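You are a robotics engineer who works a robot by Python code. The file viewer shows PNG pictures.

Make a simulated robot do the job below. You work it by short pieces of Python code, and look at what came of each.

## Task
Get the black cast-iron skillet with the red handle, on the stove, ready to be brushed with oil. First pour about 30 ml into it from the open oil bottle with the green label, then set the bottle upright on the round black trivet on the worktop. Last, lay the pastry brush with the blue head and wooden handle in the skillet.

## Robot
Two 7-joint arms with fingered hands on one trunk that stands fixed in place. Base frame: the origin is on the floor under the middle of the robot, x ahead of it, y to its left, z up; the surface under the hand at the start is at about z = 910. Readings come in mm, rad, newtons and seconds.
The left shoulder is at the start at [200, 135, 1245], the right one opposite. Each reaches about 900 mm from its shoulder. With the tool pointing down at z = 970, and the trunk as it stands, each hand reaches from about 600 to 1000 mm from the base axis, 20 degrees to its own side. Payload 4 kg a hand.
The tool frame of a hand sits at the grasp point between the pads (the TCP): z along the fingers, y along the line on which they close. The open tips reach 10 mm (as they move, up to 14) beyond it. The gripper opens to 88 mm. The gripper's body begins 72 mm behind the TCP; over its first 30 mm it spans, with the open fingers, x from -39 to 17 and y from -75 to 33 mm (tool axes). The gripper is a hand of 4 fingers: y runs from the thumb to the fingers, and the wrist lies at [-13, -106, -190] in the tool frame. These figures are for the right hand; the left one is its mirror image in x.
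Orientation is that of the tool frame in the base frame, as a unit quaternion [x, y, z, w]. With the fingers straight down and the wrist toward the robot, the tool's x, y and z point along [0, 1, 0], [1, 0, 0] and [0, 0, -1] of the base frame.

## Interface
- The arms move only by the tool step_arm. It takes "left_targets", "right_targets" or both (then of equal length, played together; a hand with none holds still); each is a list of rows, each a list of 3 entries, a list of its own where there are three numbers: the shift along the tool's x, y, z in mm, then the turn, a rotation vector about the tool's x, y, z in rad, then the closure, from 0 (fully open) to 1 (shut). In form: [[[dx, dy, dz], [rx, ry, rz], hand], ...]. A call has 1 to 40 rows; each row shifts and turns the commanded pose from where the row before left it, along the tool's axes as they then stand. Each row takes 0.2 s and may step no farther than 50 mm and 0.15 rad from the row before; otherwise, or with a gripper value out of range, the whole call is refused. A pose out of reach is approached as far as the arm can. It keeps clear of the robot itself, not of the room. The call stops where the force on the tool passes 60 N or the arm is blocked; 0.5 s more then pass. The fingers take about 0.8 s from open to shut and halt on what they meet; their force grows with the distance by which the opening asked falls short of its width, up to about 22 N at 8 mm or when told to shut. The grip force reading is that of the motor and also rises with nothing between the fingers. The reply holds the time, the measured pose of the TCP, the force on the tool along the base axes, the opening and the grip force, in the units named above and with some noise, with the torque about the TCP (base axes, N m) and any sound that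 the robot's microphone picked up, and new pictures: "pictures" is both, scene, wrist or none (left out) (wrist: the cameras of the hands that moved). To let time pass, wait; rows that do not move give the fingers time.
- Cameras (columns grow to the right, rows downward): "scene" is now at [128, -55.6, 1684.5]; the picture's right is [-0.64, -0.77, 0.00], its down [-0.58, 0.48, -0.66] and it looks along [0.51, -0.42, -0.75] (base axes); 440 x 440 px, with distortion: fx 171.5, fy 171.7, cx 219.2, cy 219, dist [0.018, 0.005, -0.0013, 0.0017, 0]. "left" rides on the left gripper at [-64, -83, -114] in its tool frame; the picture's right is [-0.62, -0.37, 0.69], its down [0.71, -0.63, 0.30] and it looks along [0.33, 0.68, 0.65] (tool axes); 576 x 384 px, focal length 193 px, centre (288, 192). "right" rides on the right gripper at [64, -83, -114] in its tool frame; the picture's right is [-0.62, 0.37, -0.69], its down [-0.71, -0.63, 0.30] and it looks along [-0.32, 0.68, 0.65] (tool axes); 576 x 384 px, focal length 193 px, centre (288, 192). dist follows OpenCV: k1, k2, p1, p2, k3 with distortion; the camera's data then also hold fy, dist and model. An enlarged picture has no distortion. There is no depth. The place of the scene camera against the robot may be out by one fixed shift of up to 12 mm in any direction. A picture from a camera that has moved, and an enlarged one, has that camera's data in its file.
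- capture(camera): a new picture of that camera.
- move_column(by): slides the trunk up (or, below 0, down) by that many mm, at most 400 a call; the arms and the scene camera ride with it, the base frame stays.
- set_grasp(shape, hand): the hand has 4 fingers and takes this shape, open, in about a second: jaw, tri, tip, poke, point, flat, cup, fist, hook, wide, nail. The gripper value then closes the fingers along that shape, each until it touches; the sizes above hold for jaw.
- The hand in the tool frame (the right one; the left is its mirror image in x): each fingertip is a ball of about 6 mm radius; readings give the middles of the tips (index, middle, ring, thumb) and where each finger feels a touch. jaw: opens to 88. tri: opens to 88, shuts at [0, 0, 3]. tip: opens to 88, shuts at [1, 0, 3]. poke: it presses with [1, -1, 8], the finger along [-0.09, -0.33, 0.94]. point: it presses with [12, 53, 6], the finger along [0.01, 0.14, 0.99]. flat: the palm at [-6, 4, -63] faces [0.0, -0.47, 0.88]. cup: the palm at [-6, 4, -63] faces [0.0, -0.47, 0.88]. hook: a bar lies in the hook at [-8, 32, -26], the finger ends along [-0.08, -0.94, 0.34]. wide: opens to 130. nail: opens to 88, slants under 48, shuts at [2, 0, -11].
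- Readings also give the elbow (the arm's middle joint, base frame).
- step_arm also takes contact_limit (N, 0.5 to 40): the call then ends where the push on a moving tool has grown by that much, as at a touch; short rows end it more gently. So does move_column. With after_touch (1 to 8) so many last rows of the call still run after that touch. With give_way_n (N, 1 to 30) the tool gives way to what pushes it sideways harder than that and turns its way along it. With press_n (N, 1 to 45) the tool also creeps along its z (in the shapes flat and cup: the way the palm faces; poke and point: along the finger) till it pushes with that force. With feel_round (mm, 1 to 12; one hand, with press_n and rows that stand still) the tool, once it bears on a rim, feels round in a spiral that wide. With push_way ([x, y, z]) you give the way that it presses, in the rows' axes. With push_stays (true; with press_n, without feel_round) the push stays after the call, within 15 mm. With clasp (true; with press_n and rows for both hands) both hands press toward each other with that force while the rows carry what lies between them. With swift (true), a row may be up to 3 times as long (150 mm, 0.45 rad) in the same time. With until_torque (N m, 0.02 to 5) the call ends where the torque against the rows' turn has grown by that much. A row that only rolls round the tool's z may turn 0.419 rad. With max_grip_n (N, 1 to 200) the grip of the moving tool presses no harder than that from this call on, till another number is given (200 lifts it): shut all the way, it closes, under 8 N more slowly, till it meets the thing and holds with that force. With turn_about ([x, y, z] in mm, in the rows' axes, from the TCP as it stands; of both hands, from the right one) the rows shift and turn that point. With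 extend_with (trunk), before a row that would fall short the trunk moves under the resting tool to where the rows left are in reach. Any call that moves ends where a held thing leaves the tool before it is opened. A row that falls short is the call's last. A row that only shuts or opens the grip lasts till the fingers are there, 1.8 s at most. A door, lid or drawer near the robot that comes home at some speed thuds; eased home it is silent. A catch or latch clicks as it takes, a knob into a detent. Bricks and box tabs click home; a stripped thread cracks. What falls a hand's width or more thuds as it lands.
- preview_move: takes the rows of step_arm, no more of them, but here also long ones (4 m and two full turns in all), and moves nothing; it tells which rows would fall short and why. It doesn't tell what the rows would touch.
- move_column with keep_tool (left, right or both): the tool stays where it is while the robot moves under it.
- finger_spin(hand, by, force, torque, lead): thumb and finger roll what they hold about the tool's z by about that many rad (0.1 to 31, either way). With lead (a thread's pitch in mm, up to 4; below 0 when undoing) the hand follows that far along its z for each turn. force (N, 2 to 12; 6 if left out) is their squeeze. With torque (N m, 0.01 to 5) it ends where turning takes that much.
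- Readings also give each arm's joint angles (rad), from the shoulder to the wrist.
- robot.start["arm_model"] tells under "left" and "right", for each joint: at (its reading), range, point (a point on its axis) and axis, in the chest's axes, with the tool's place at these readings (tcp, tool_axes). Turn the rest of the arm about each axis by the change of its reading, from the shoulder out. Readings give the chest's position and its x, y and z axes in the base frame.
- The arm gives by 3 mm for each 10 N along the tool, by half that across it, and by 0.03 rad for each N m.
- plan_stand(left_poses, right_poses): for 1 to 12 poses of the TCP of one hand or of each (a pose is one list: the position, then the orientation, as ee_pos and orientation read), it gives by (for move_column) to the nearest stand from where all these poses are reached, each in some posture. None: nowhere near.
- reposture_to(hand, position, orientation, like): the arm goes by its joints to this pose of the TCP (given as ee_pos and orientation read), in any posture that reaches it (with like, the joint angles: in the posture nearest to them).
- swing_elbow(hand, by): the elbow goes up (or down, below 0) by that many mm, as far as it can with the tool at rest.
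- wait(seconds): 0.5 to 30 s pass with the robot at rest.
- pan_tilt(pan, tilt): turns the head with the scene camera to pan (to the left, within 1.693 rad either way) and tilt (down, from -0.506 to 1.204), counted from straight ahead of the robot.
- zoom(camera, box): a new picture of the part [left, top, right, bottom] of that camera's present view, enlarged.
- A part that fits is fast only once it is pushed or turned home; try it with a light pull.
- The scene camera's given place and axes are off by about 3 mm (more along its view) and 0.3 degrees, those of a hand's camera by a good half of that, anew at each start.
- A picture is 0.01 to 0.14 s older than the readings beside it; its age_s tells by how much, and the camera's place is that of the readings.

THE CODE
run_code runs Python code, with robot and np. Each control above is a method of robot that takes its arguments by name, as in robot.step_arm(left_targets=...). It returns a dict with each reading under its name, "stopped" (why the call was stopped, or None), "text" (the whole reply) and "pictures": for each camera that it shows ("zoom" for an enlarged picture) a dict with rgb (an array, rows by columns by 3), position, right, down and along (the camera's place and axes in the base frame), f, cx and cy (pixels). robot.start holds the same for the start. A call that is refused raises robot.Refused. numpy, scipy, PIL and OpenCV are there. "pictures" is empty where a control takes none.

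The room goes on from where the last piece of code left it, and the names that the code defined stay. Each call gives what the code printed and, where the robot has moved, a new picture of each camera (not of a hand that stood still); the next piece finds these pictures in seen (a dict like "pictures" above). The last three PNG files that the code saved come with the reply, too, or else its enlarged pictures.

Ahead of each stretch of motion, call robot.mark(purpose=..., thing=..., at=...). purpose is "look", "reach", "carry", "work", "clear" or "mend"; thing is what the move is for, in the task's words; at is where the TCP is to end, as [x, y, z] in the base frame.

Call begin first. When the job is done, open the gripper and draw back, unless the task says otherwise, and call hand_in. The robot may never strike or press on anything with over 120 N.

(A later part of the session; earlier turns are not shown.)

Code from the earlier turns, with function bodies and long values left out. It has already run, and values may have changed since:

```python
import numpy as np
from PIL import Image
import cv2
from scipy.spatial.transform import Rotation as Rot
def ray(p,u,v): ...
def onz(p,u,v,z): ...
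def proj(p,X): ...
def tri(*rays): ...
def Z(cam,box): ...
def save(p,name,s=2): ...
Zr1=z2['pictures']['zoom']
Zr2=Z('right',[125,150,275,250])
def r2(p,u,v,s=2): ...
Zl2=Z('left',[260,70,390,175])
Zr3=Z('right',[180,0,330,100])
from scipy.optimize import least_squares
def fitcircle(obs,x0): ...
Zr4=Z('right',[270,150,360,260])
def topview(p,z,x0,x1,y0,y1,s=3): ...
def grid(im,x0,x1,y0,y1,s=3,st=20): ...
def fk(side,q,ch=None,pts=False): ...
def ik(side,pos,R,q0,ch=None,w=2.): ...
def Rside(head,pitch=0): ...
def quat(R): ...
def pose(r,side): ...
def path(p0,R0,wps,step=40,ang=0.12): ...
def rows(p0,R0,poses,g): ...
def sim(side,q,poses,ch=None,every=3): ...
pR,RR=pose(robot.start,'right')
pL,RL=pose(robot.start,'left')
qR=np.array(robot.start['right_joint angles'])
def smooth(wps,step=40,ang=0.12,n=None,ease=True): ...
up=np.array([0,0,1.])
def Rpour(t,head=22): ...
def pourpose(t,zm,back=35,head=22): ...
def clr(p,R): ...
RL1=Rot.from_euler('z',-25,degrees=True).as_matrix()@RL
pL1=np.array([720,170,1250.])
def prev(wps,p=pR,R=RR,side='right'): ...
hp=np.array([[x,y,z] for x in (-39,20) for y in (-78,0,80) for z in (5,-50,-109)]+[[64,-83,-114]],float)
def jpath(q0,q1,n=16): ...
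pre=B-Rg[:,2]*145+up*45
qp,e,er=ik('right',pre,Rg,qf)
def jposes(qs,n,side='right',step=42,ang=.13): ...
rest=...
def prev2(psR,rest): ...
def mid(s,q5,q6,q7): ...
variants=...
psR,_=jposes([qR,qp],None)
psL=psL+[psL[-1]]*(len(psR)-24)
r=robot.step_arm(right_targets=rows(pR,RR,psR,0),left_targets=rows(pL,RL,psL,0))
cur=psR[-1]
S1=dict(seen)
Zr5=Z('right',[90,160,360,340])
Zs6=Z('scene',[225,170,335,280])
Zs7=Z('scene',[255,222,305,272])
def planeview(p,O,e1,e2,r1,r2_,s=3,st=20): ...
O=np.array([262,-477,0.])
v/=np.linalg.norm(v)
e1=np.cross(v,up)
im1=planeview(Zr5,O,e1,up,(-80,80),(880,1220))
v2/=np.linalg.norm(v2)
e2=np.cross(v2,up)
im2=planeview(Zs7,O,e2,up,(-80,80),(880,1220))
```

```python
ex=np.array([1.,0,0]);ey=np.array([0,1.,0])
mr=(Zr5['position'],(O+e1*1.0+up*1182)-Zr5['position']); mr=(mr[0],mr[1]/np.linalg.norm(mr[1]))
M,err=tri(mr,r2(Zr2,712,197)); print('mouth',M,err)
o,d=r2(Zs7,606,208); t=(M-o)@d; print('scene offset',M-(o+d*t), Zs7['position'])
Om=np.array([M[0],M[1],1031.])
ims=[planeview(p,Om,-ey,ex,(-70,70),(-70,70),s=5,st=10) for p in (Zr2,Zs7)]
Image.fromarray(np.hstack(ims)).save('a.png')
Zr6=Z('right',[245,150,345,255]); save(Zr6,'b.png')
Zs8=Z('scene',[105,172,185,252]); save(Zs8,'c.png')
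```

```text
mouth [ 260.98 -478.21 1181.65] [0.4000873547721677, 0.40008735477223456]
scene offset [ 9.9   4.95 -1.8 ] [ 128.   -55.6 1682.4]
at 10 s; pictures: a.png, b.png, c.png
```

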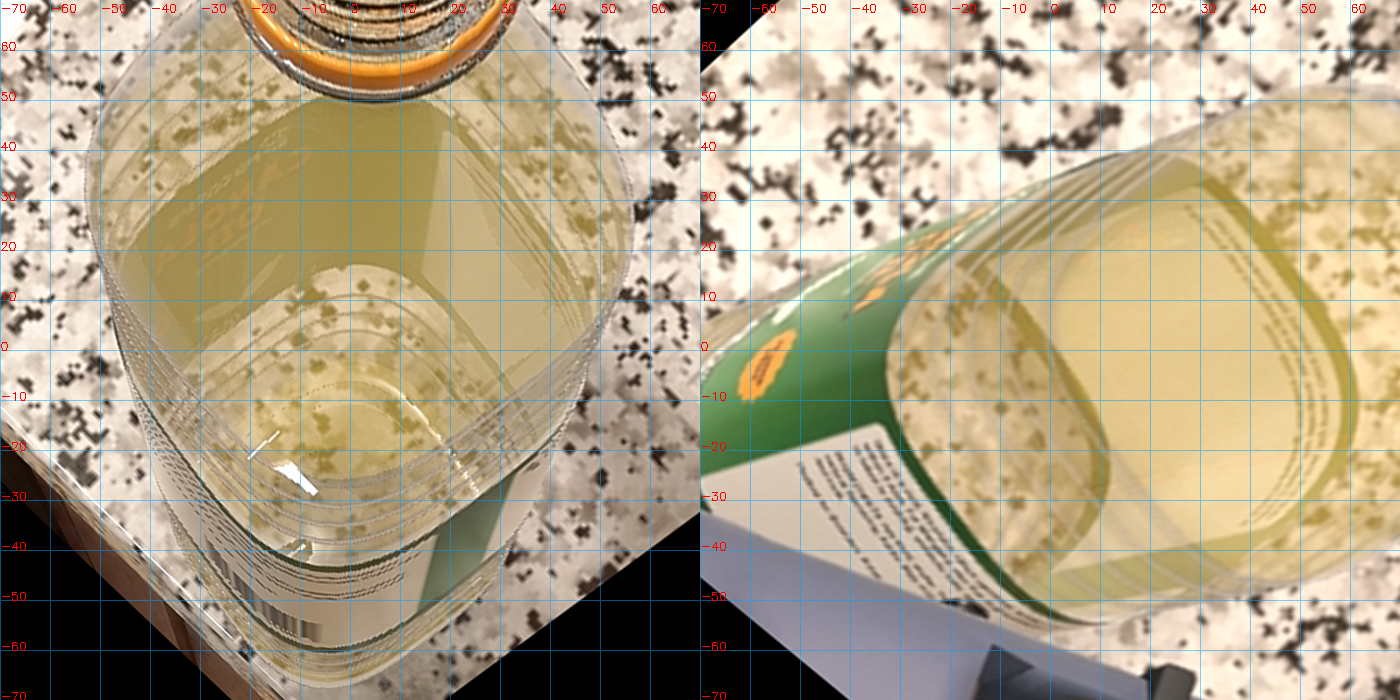

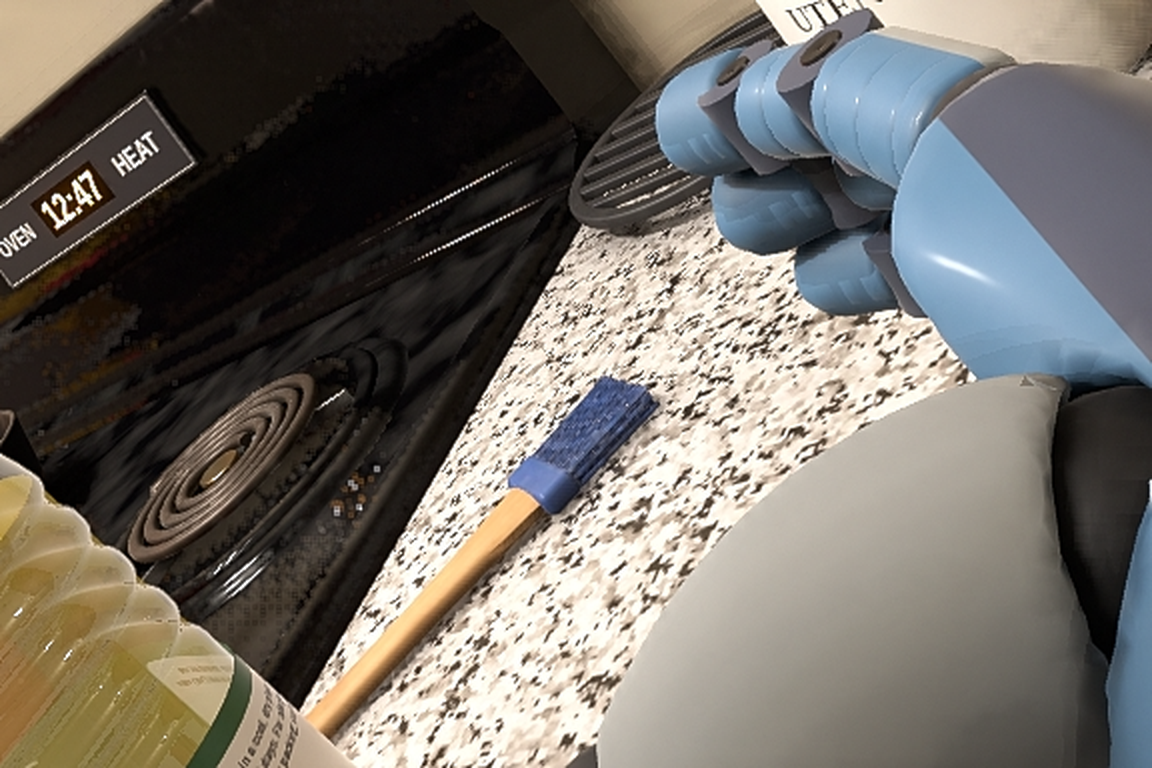

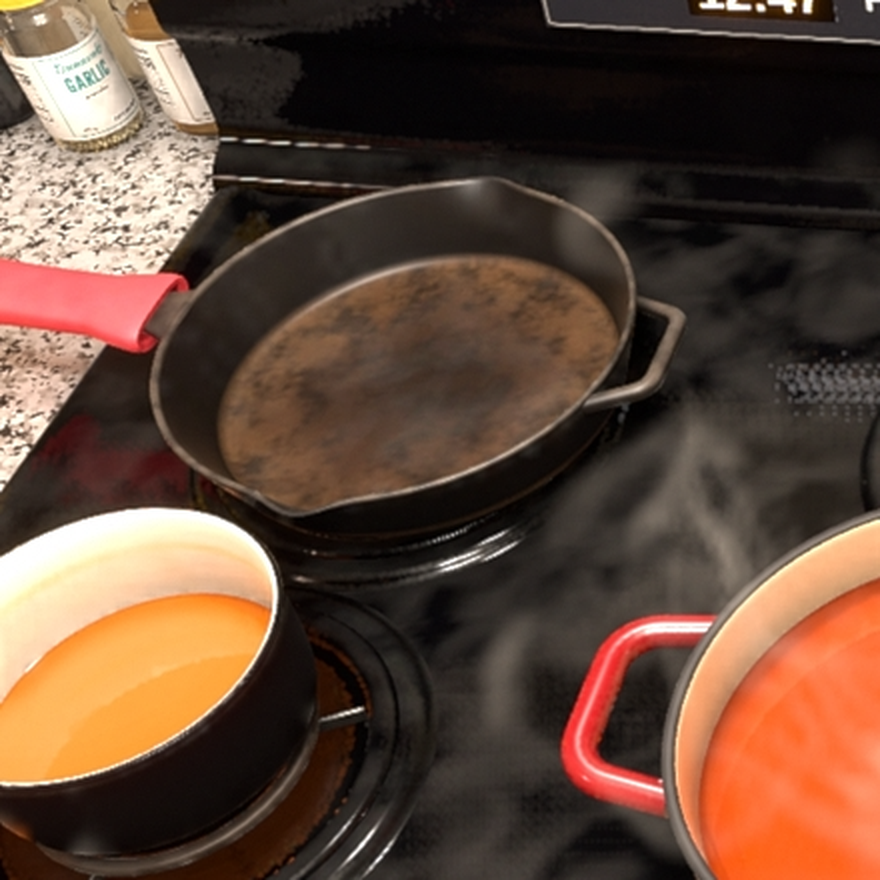

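```python
Bc=np.array([261,-478.2,1013.]); Rg=Rside(36); G=Bc+Rg[:,2]*5
cur=pose(r,'right')
def go(wps,g,step=40,ang=.12,n=None,ease=True,dry=False,**kw):
    global cur,r
    ps=smooth([cur]+wps,step,ang,n,ease)
    rw=rows(*cur,ps,g if not callable(g) else g(len(ps)))
    if dry:
        print(len(ps),robot.preview_move(right_targets=rw)['text']); return ps
    r=robot.step_arm(right_targets=rw,**kw)
    cur=ps[-1] if not r['stopped'] else pose(r,'right')
    show(r); return ps
def show(r):
    print('\n'.join(l for l in r['text'].split('\n') if not l.startswith(('left','trunk','chest axes','head'))))
wps=[(G-Rg[:,2]*100+up*14,Rside(38)),(G-Rg[:,2]*50+up*2,Rg),(G,Rg)]
ps=go(wps,0,step=20,dry=True)
for p,R in ps: print(p.round(1),(R.T@(Bc-p)).round(1))
robot.mark(purpose='reach',thing='open oil bottle with the green label',at=[float(v) for v in G])
ps=go(wps,0,step=20)
```

```text
12 every row is in reach
right fingertips at the last pose, as now bent (base frame): [[297.0, -541.0, 1019.0], [297.0, -540.0, 1005.0], [295.0, -543.0, 991.0], [213.0, -426.0, 1013.0]]
[ 159.9 -574.9 1071.7] [-58.3   2.3 140.1]
[ 162.3 -568.4 1063.5] [-50.2   2.6 133.8]
[ 166.6 -558.4 1051.4] [-38.2   3.2 123.9]
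[ 173.3 -546.9 1038.6] [-25.5   3.5 111.4]
[ 182.5 -535.7 1028.3] [-15.3   3.4  97.3]
[ 195.  -525.  1021.3] [-8.3  2.4 80.8]
[ 209.9 -514.5 1017.1] [-4.1  1.  62.7]
[ 225.6 -504.  1014.9] [-1.9 -0.  43.8]
[ 240.8 -493.3 1013.7] [-0.7 -0.3 25.2]
[ 253.4 -484.  1013.3] [-0.3 -0.2  9.6]
[ 261.4 -478.  1013.1] [-0.1 -0.1 -0.4]
[ 265.  -475.3 1013. ] [-0. -0. -5.]
clock: 12.5
right_ee_pos: [263.5, -476.2, 1013.3]
right_orientation: [0.672, 0.218, 0.674, -0.219]
right_ft_force: [0.1, -0.8, 0.8]
right_wrist_torque: [0.0, 0.0, 0.01]
right_grip_width: 128.8
right_grasp_force: 0.1
right_shape: wide
right_fingertips: [[5.0, 70.8, -12.7], [-8.6, 70.5, -11.0], [-22.9, 71.4, -15.1], [-1.2, -71.0, -13.0]]
right_joint angles: [1.895, 1.262, -0.077, 1.864, -1.901, -1.648, 1.564]
right_elbow: [85.3, -472.3, 1321.1]
right joints allow a turn about the tool's z of: [1.745, -1.396]
chest position: [201.2, -0.4, 1244.3]
at 12 s; pictures: scene, right
```

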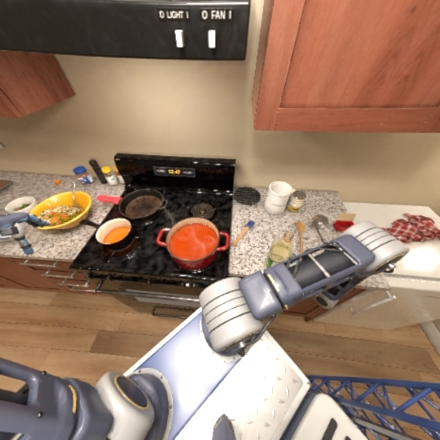

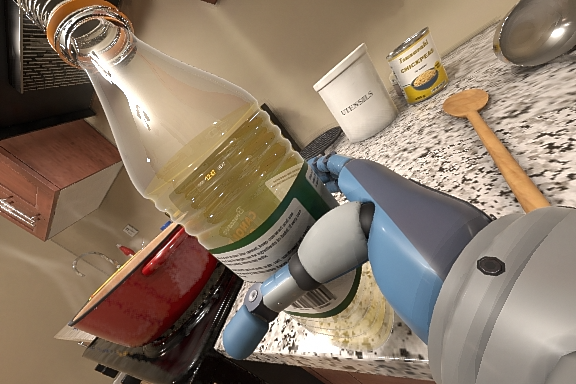

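```python
S2=dict(seen)
print(proj(S2['right'],[M,M-up*17]))
rest0=robot.wait(seconds=1.0); print([l for l in rest0['text'].split('\n') if 'force' in l or 'torque' in l])
r=robot.step_arm(right_targets=[[[0,0,0],[0,0,0],g] for g in (.15,.28,.36,.44,.55,1.0)])
show(r)
```

```text
[[62.42  4.2 ]
 [95.12 37.79]]
['left_ft_force: [0.1, 1.3, -0.8]', 'left_mean force: [-0.09, -0.31, -0.09]', 'left_wrist_torque: [0.01, -0.02, 0.06]', 'left_grasp_force: 0.1', 'right_ft_force: [0.4, 0.7, 0.3]', 'right_mean force: [-0.03, 0.19, 0.15]', 'right_wrist_torque: [-0.01, 0.03, 0.0]', 'right_grasp_force: 0.1']
clock: 16.9
right_ee_pos: [263.2, -476.0, 1013.3]
right_orientation: [0.672, 0.217, 0.673, -0.219]
right_ft_force: [-2.7, 1.0, -0.6]
right_mean force: [-0.67, 0.15, -0.09]
right_wrist_torque: [0.01, 0.04, 0.01]
right_grip_width: 69.3
right_grasp_force: 21.7
right_shape: wide
right_fingertips: [[4.5, 41.2, 3.6], [-9.5, 41.3, 2.7], [-23.5, 41.9, 0.0], [-0.7, -42.6, 2.2]]
right_touch: [[6.8, 37.2, -25.0], [-8.8, 38.2, 2.7], [-22.7, 37.6, -1.4], [2.1, -35.5, -26.2]]
right_joint angles: [1.895, 1.262, -0.079, 1.864, -1.901, -1.649, 1.566]
right_elbow: [81.6, -469.6, 1319.4]
right joints allow a turn about the tool's z of: [1.745, -1.396]
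chest position: [201.1, -0.3, 1244.3]
at 17 s; pictures: scene, right
```

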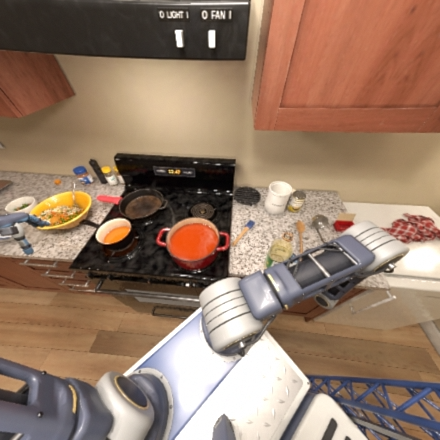

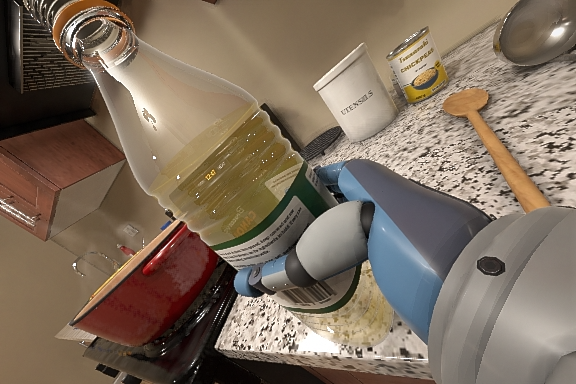

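```python
S3=dict(seen); pg,Rg_m=pose(r,'right')
mouth_t=Rg_m.T@(M-pg); axis_t=Rg_m.T@up; print('mouth in tool',mouth_t,axis_t)
Zg0=Z('right',[0,0,420,280])
L1=G+np.array([4,-2,75.])
robot.mark(purpose='carry',thing='open oil bottle with the green label',at=[float(v) for v in L1])
ps=go([(L1,Rg)],1.0,step=14)
w=robot.wait(seconds=3); print(w['right_mean force'],w['right_touch'])
Zg1=Z('right',[0,0,420,280])
Image.fromarray(np.hstack([Zg0['rgb'],Zg1['rgb']])).save('a.png')
```

```text
mouth in tool [168.36   0.11  -2.72] [ 1. -0.  0.]
clock: 19.1
right_ee_pos: [269.7, -478.3, 1088.8]
right_orientation: [0.671, 0.217, 0.674, -0.219]
right_ft_force: [0.1, 0.3, -8.9]
right_wrist_torque: [0.01, -0.03, -0.01]
right_grip_width: 69.4
right_grasp_force: 21.8
right_shape: wide
right_fingertips: [[3.9, 40.6, 2.7], [-9.7, 40.8, 3.5], [-23.9, 41.6, 1.1], [-0.7, -41.8, 1.5]]
right_touch: [[4.6, 37.1, -20.9], [-10.5, 38.0, 3.2], [-24.0, 36.4, -0.4], [-1.0, -38.7, -2.0]]
right_joint angles: [1.874, 1.056, -0.089, 1.997, -1.894, -1.677, 1.635]
right_elbow: [96.9, -449.4, 1389.4]
right joints allow a turn about the tool's z of: [1.396, -1.571]
chest position: [201.3, -0.5, 1244.3]
[0.09, -0.27, -8.85] [[4.8, 38.7, -21.3], [-10.1, 36.5, 2.9], [-23.9, 37.3, -0.3], [-1.6, -38.4, -2.6]]
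at 22 s; pictures: scene, right, a.png
```

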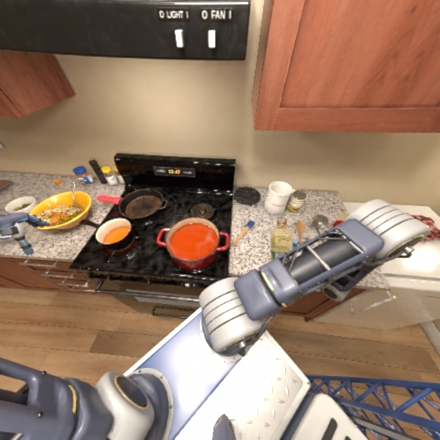

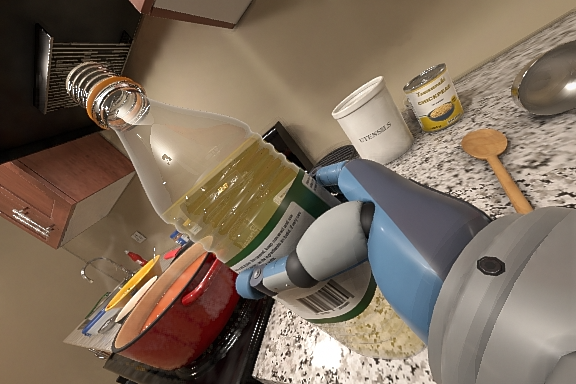

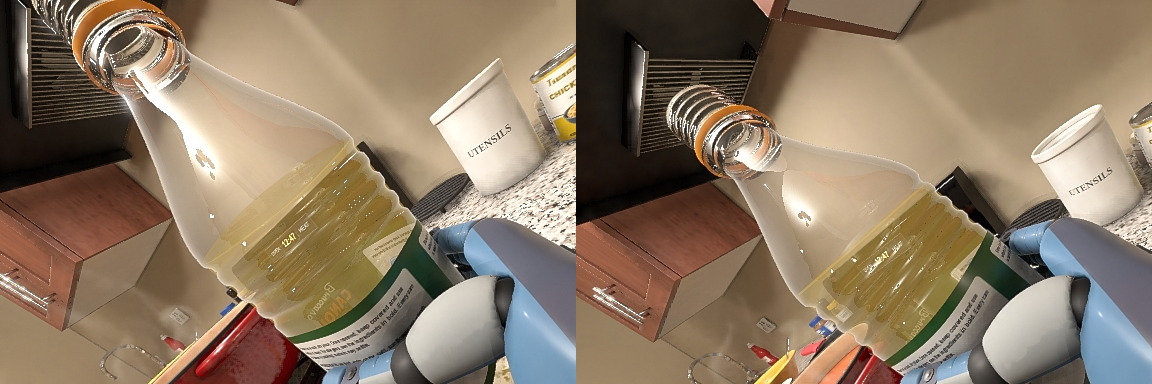

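```python
Zs9=Z('scene',[255,205,315,265]); save(Zs9,'b.png')
Zr7=Z('right',[50,40,200,140]); save(Zr7,'a.png')
Zr8=Z('right',[130,90,460,370]); save(Zr8,'c.png')
```

```text
at 22 s; pictures: b.png, a.png, c.png
```

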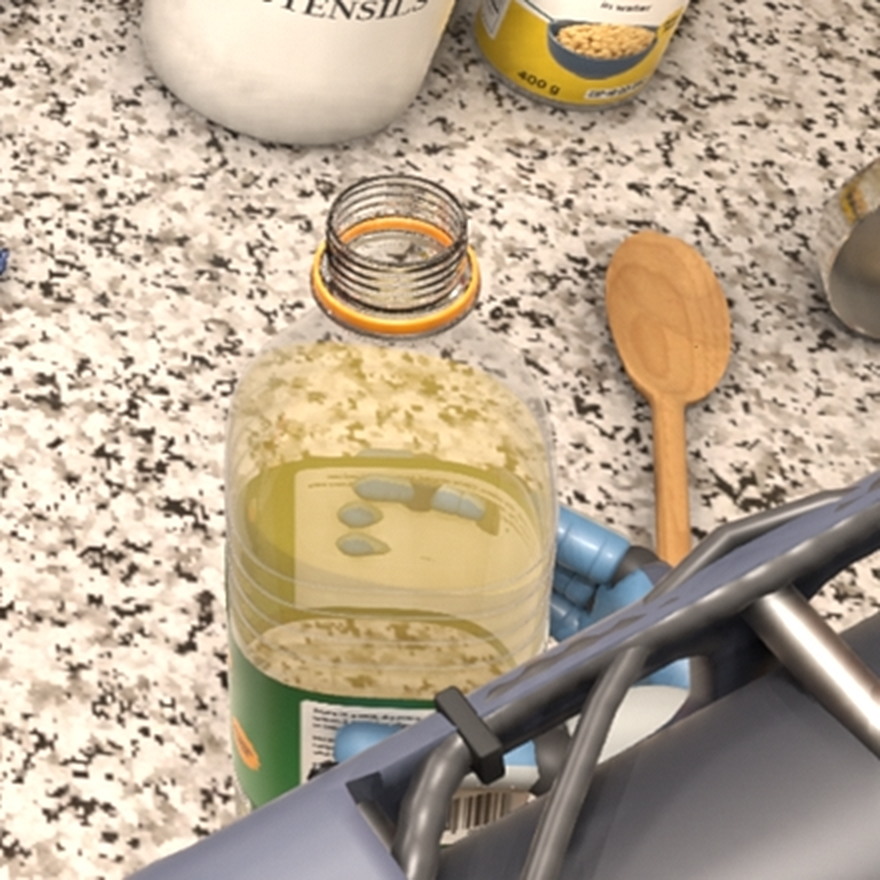

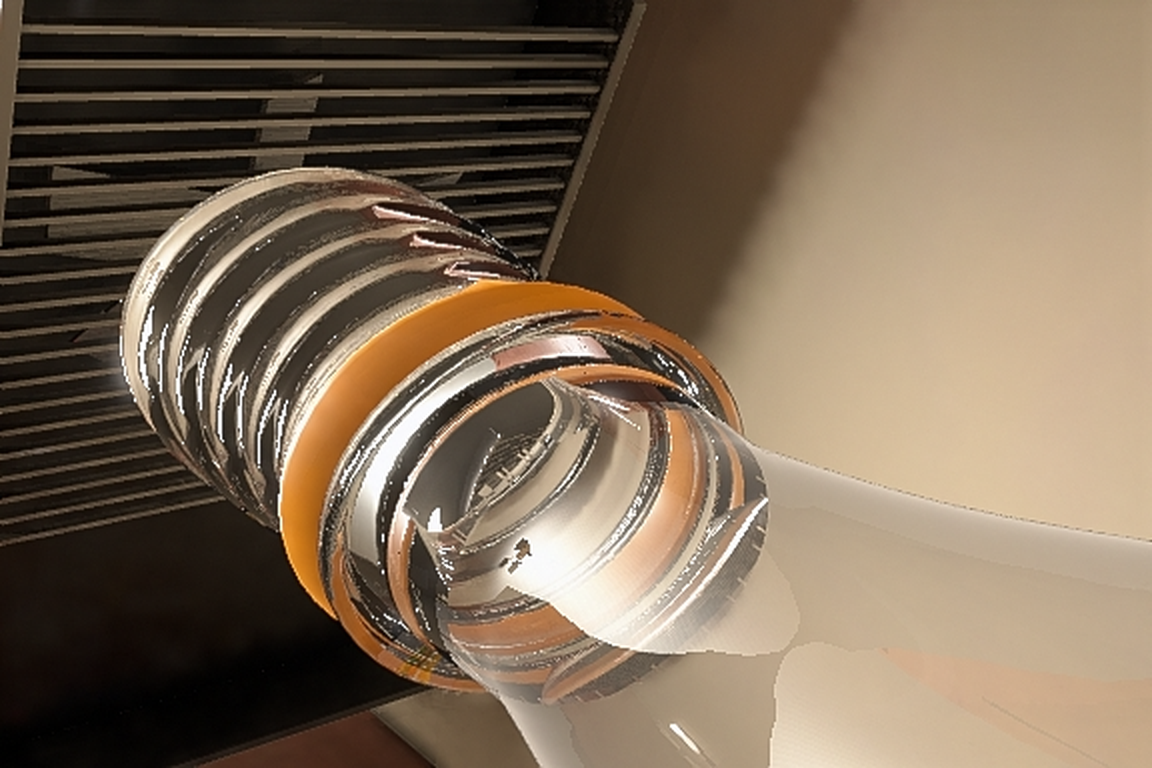

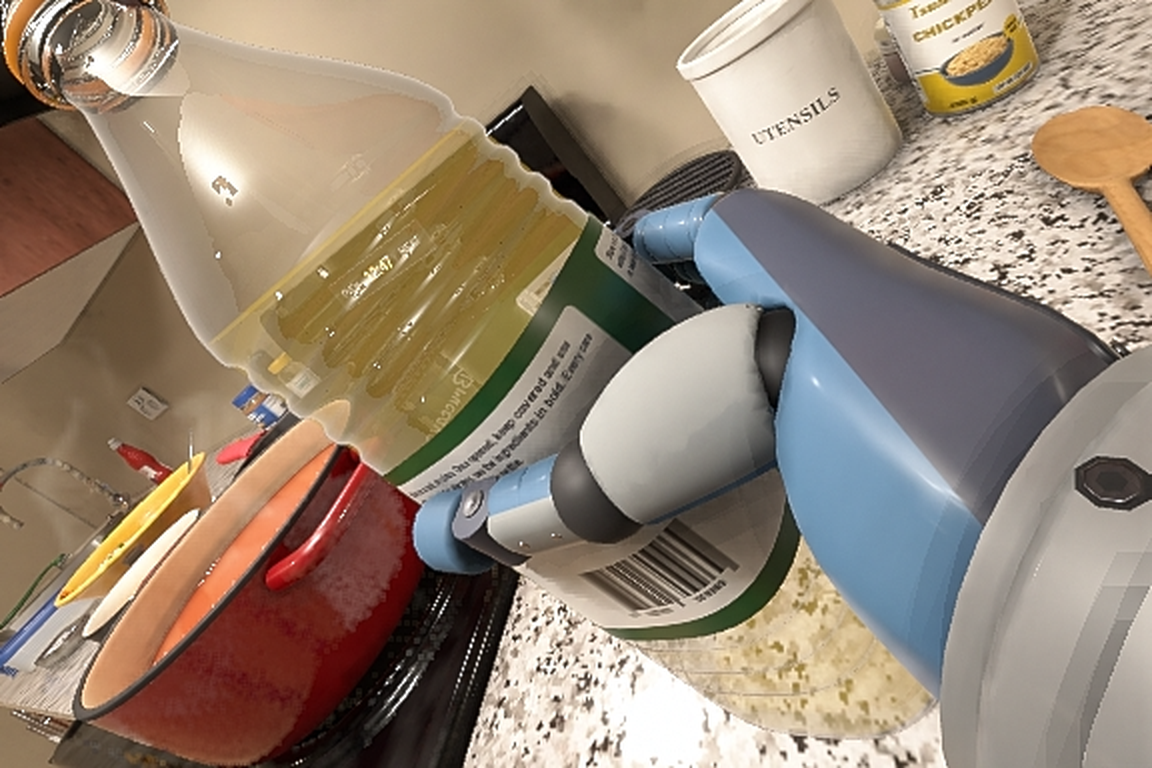

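```python
SOFF=np.array([9.9,4.95,-1.8])
def fixs(p):
    q=dict(p); q['position']=np.array(p['position'])+SOFF; return q
pn,Rn=pose(r,'right')
X,e=tri(r2(fixs(Zs9),397,275),r2(Zr7,512,485)); print('ring',X,e,Rn.T@(X-pn))
X2,e=tri(r2(fixs(Zs9),398,227),r2(Zr7,315,340)); print('mouth',X2,e,Rn.T@(X2-pn))
# bottle model: height above base -> (half width, exponent)
prof=np.array([[0,30,3.2],[6,37,3.2],[14,39.5,3.2],[178,39.5,3.2],[190,37.5,2.9],[210,29,2.4],[230,20,2.1],[245,15,2],[270,15,2]])
def ring(h,n=60,off=0,w=None):
    a=np.interp(h,prof[:,0],prof[:,1])-off if w is None else w; e=np.interp(h,prof[:,0],prof[:,2]); t=np.linspace(0,2*np.pi,n)
    return np.stack([np.full(n,h),a*np.sign(np.cos(t))*abs(np.cos(t))**(2/e),a*np.sign(np.sin(t))*abs(np.sin(t))**(2/e)],1)
def overlay(p,base,Rb,s=2):
    im=cv2.resize(p['rgb'],None,fx=s,fy=s,interpolation=cv2.INTER_CUBIC)
    for h,w in ((2,None),(14,None),(129,None),(176,None),(210,None),(252,18.5),(270,None)):
        uv=proj(p,base+ring(h,w=w)@Rb.T)*s
        cv2.polylines(im,[uv.astype(np.int32)],True,(255,0,255),1)
    return im
def bpose(pt,Rt,bt,Rbt): return pt+Rt@bt,Rt@Rbt
b0=Rg_m.T@(M-up*270-pg); Rb0=Rg_m.T@Rside(36)
Image.fromarray(overlay(Zg0,*bpose(pg,Rg_m,b0,Rb0))).save('a.png')
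ringt=Rn.T@(X-pn)
for tilt in (12,):
    Rb=Rot.from_rotvec([0,-np.radians(tilt),0]).as_matrix(); bt=ringt-Rb[:,0]*252
    print(bt)
    Image.fromarray(overlay(Zr8,*bpose(pn,Rn,bt,Rb))).save('b.png')
    Image.fromarray(overlay(fixs(Zs9),*bpose(pn,Rn,bt,Rb))).save('c.png')
```

```text
ring [ 293.79 -460.72 1223.4 ] [0.1917531502039096, 0.1917531502040923] [134.45  -0.29  30.48]
mouth [ 296.77 -457.79 1240.51] [0.04676725180641198, 0.04676725180633422] [151.54  -0.93  34.7 ]
[-112.05   -0.29  -21.92]
at 22 s; pictures: a.png, b.png, c.png
```

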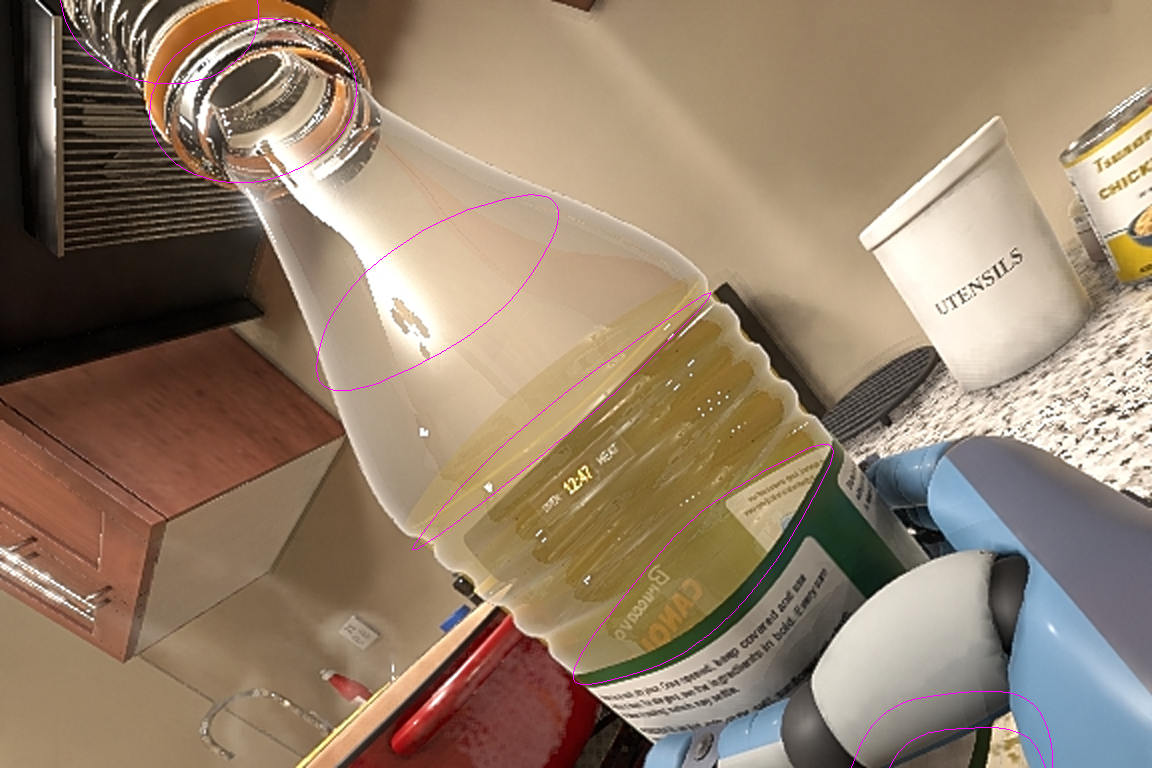

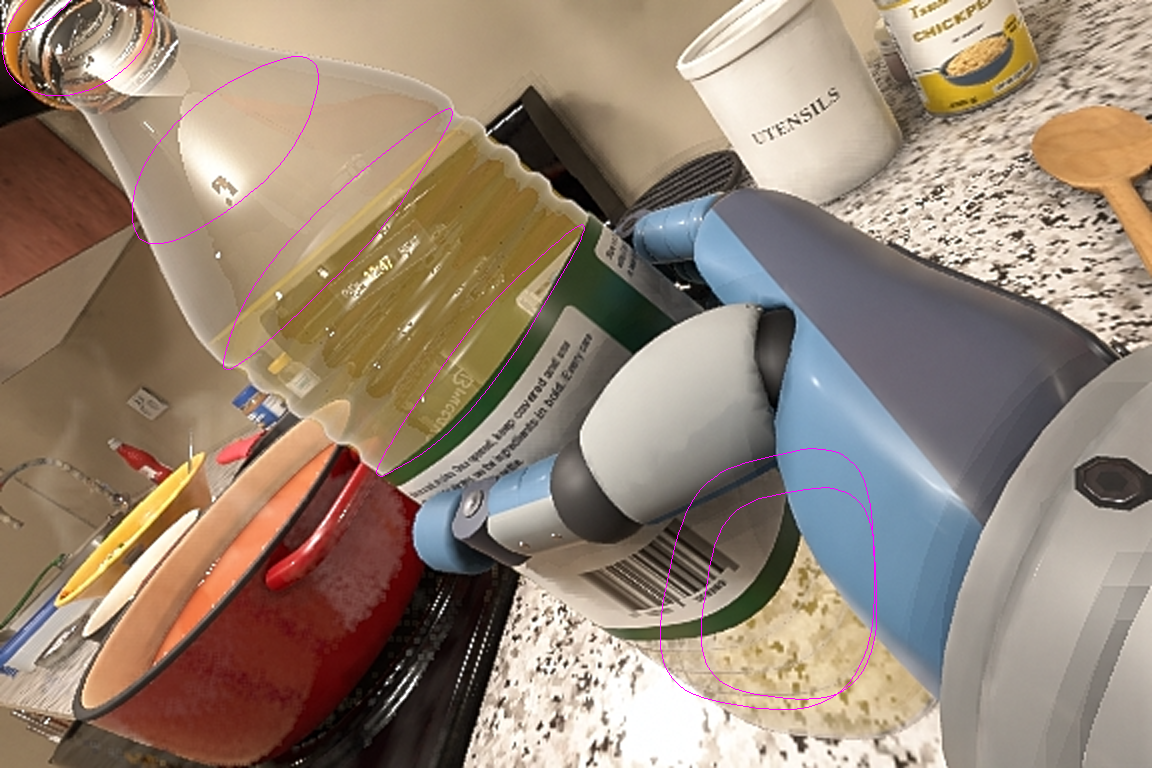

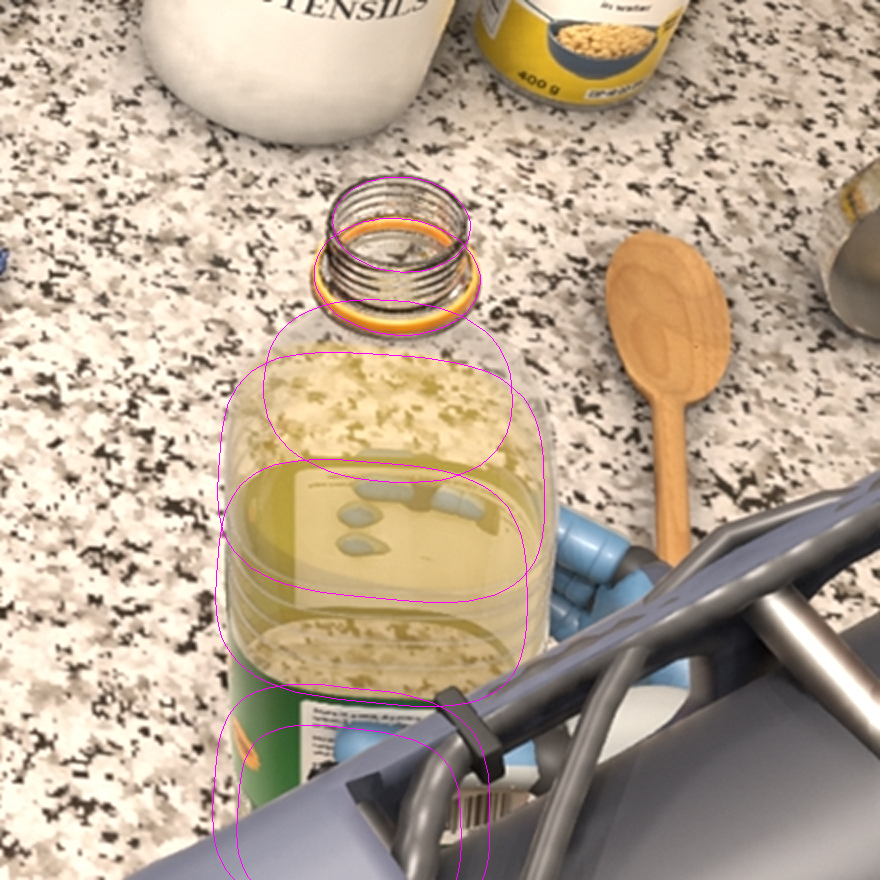

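```python
w=robot.wait(seconds=10); print(w['right_mean force'],w['right_touch'],w['right_grip_width'])
Zr7b=Z('right',[50,40,200,140])
def om(p):
    a=p['rgb'].astype(int); return ((a[...,0]>140)&(a[...,0]-a[...,2]>110)&(a[...,1]<a[...,0]*.72)).astype(np.float32)
print(cv2.phaseCorrelate(om(Zr7),om(Zr7b)), 'px per mm',Zr7['f']/150)
Image.fromarray(np.hstack([Zr7['rgb'],Zr7b['rgb']])).save('a.png')
Rb=Rot.from_rotvec([0,-np.radians(15),0]).as_matrix(); bt=ringt-Rb[:,0]*252
Image.fromarray(overlay(Zr8,*bpose(pn,Rn,bt,Rb))).save('b.png')
```

```text
[0.09, 0.03, -8.75] [[4.9, 37.2, -20.3], [-10.2, 37.2, 2.8], [-23.7, 36.6, -0.5], [-0.4, -39.4, -1.4]] 70.6
((0.9985558996640407, 5.274564492087137), 0.8543870057220813) px per mm 4.9366666666666665
at 32 s; pictures: scene, a.png, b.png
```

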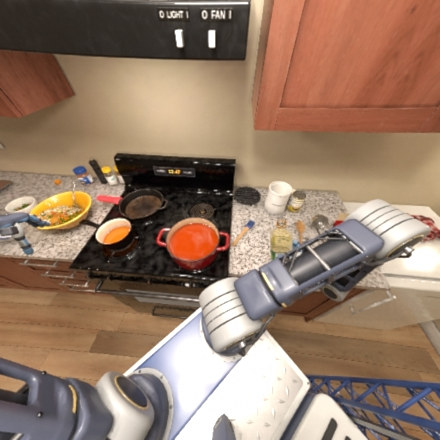

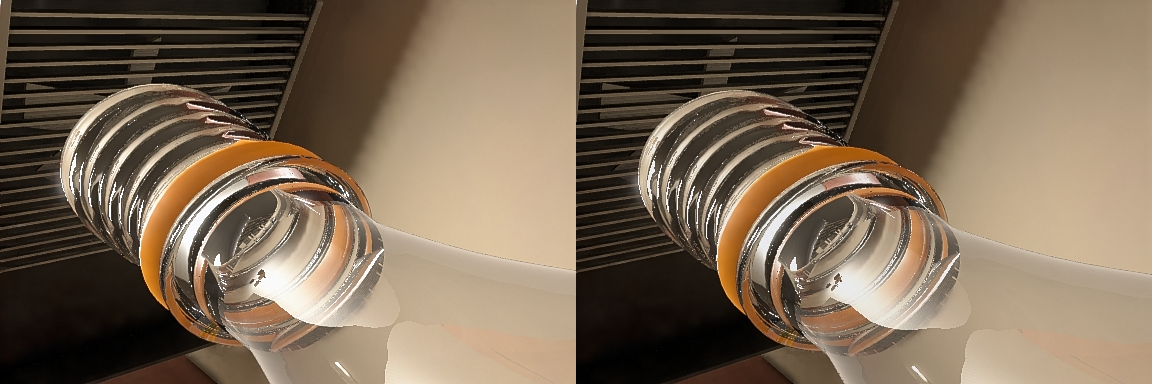

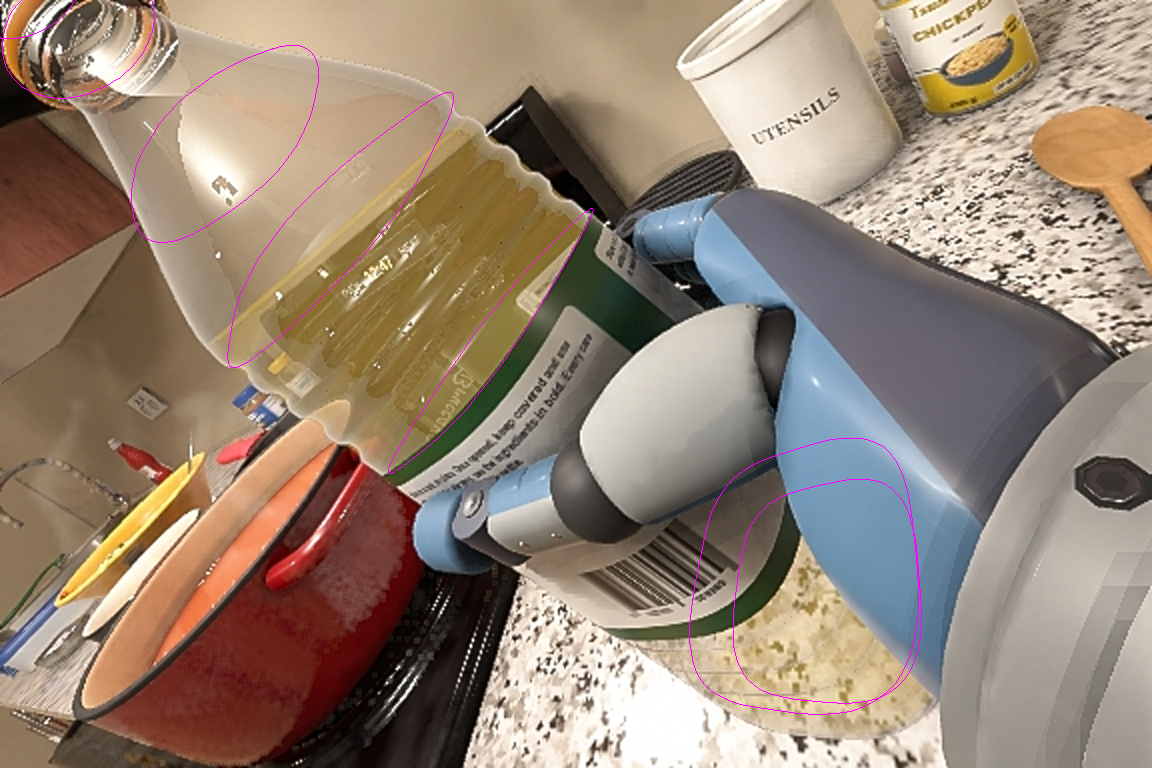

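```python
Zr9=Z('right',[200,140,440,370]); save(Zr9,'b.png')
p=S3['right']
im=overlay(p,*bpose(pg,Rg_m,b0,Rb0),s=4)[140*4:370*4,170*4:470*4]; Image.fromarray(im).save('a.png')
Zr10=Z('right',[210,200,390,340]); save(Zr10,'c.png')
```

```text
at 32 s; pictures: b.png, a.png, c.png
```

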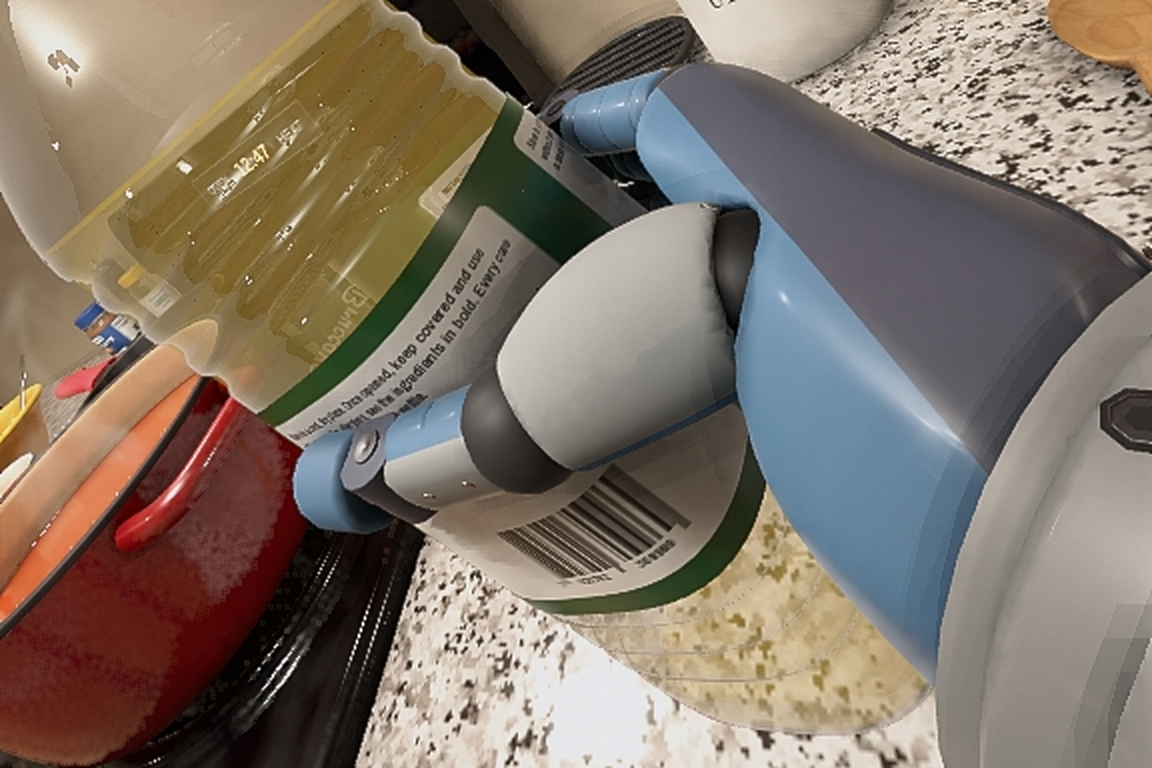

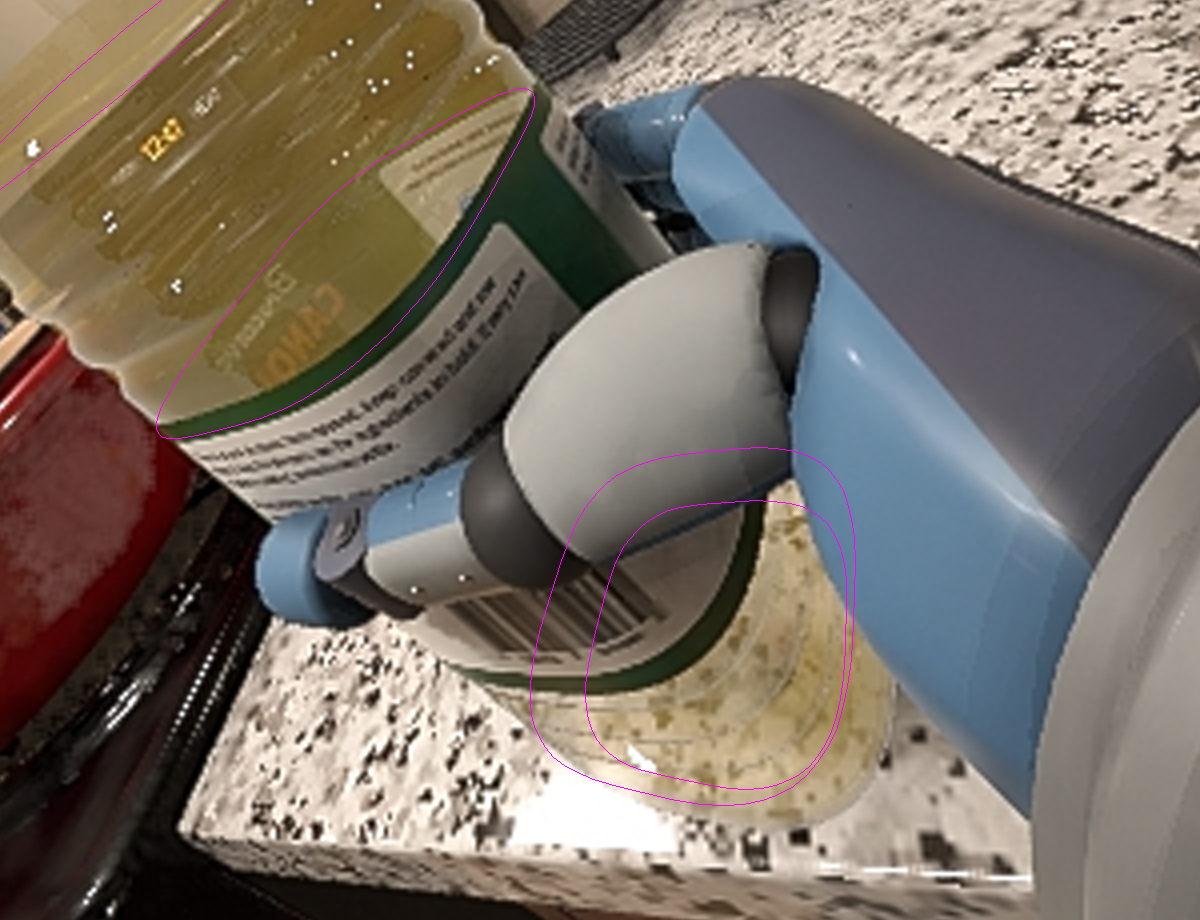

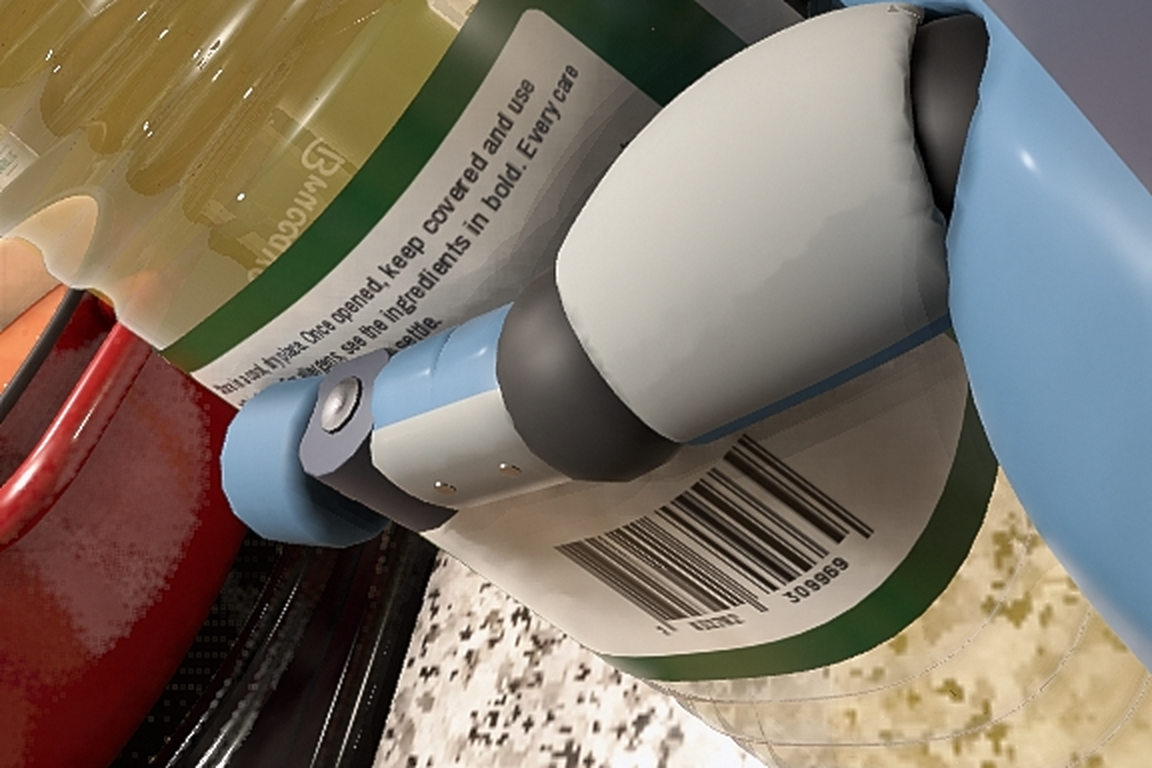

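```python
def hit(o,d,base,Rb_,a=40.,e=3.2):
    ol=Rb_.T@(o-base); dl=Rb_.T@d
    t=np.arange(30,300,.05); X=ol+t[:,None]*dl
    ins=(abs(X[:,1]/a)**e+abs(X[:,2]/a)**e)<1
    return X[np.argmax(ins)]
base0,Rw0=bpose(pg,Rg_m,b0,Rb0)
pre_px=[(498,222),(494,279),(523,272),(664,617),(443,605),(398,447)]
now_px=[(530,8),(531,82),(576,68),(872,534),(553,547),(440,320)]
FP=np.array([hit(*ray(S3['right'],170+u/4,140+v/4),base0,Rw0) for u,v in pre_px]); print(FP)
pn,Rn=pose(w,'right')
def fitpose(obs,pt,Rt,x0):
    def res(x):
        Rb_=Rot.from_rotvec(x[3:]).as_matrix(); b,Rw=bpose(pt,Rt,x[:3],Rb_); out=[]
        for p,Xl,uv,wt in obs:
            o,d=ray(p,*uv); out+=list(wt*np.cross(b+Rw@Xl-o,d))
        return out
    s=least_squares(res,x0); return s.x,np.abs(s.fun).max()
obs=[(Zr10,FP[i],(u/2,v/2),1) for i,(u,v) in enumerate(now_px)]+[(Zr7b,np.array([252,0,0.]),(257,247.8),2),(fixs(Zs9),np.array([252,0,0.]),(198,138),.5)]
xb,e=fitpose(obs,pn,Rn,np.r_[bt,0,-.22,0]); print(xb[:3],np.degrees(xb[3:]),e)
bt=xb[:3];Rb=Rot.from_rotvec(xb[3:]).as_matrix()
Image.fromarray(overlay(Zr9,*bpose(pn,Rn,bt,Rb))).save('a.png')
# worktop height by plane sweep between hand-camera pictures
def gray(p,O,s=1.): return cv2.GaussianBlur(cv2.cvtColor(planeview(p,O,-ey,ex,(-40,40),(-40,40),s=s,st=0),cv2.COLOR_RGB2GRAY).astype(np.float32),(0,0),1.2)
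for c in ((400,-640),(380,-600)):
  print([(z,round(float(np.corrcoef(gray(Zr1,np.array([*c,z])).ravel(),gray(S1['right'],np.array([*c,z])).ravel())[0,1]),2)) for z in range(895,930,2)])
print('brush',tri(r2(Zr2,965,215),r2(Zr6,527,458)),tri(r2(Zr2,1043,360),r2(Zr6,652,393)))
F6=fixs(Zs6)
def circ_at(p,pts,z,s=2):
    P=np.array([onz(p,u/s,v/s,z)[:2] for u,v in pts]); r_=least_squares(lambda x:np.hypot(*(P-x[:2]).T)-x[2],np.r_[P.mean(0),50]); return r_.x,np.std(r_.fun)
tp=[(72,200),(100,150),(180,131),(260,160),(290,210),(260,258),(180,275),(100,250)]
for z in (915,925,935): print('trivet',z,circ_at(F6,tp,z))
print('trivet 2 views',fitcircle([(F6,tp,2),(Zr4,[(398,190),(420,135),(470,115),(520,135),(440,340),(500,400)],2),(Zr6,[(570,195),(600,140),(620,225)],2)],[690,-750,925,88]))
cp=[(357,140),(385,98),(440,88),(510,115),(541,165),(515,198),(450,202),(385,178)]
for z in (1040,1060,1080): print('crock top',z,circ_at(F6,cp,z))
print('crock base',circ_at(F6,[(321,290),(345,335),(410,358),(465,335)],915))
print('skillet',fitcircle([(Zl2,[(362,520),(385,400),(450,290),(530,205),(720,119),(820,160),(856,260),(820,410),(720,545),(400,622)],2),(Zr3,[(400,165),(480,290),(700,443),(720,280),(640,150),(540,50)],2),(fixs(Zs8),[(153,390),(200,290),(350,200),(590,225),(633,290),(600,385),(470,475),(190,465)],2)],[1000,-180,980,130]))
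```

```text
[[125.93  -6.5  -39.96]
 [121.95 -14.27 -39.51]
 [118.29  -9.34 -39.86]
 [ 63.58 -30.24 -33.9 ]
 [ 82.98 -39.95  -6.82]
 [115.87 -36.08 -26.87]]
[-111.57   -1.43  -29.52] [  0.93 -13.65   0.12] 0.545067218903796
[(895, -0.1), (897, -0.13), (899, -0.11), (901, 0.09), (903, 0.35), (905, 0.46), (907, 0.31), (909, 0.11), (911, -0.01), (913, -0.04), (915, -0.05), (917, -0.04), (919, -0.0), (921, 0.02), (923, 0.07), (925, 0.09), (927, 0.08), (929, 0.05)]
[(895, -0.06), (897, -0.09), (899, -0.12), (901, -0.04), (903, 0.1), (905, 0.17), (907, 0.09), (909, -0.03), (911, -0.07), (913, -0.08), (915, -0.07), (917, -0.03), (919, 0.01), (921, 0.04), (923, 0.05), (925, -0.0), (927, -0.06), (929, -0.07)]
brush (array([ 530.13, -568.7 ,  911.68]), [6.575645064609066, 6.575645064609104]) (array([ 504.55, -626.94,  911.71]), [0.7892509984867707, 0.7892509984869541])
trivet 915 (array([ 703.05, -759.78,   92.1 ]), np.float64(1.1275981881299733))
trivet 925 (array([ 695.67, -750.51,   90.89]), np.float64(1.1128698941366444))
trivet 935 (array([ 688.29, -741.25,   89.69]), np.float64(1.0981416001432718))
trivet 2 views (array([ 699.14, -754.08,  921.12,   91.38]), np.float64(1.2991546919482415))
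crock top 1040 (array([ 528.7 , -841.13,   66.6 ]), np.float64(1.34000314622587))
crock top 1060 (array([ 516.49, -816.45,   64.52]), np.float64(1.2981672690411652))
crock top 1080 (array([ 504.29, -791.77,   62.44]), np.float64(1.2563313918564687))
crock base (array([ 508.5 , -801.88,   57.61]), np.float64(0.347917089815322))
skillet (array([ 992.78, -171.89,  990.39,  121.51]), np.float64(3.6961892105047713))
at 32 s; pictures: a.png
```

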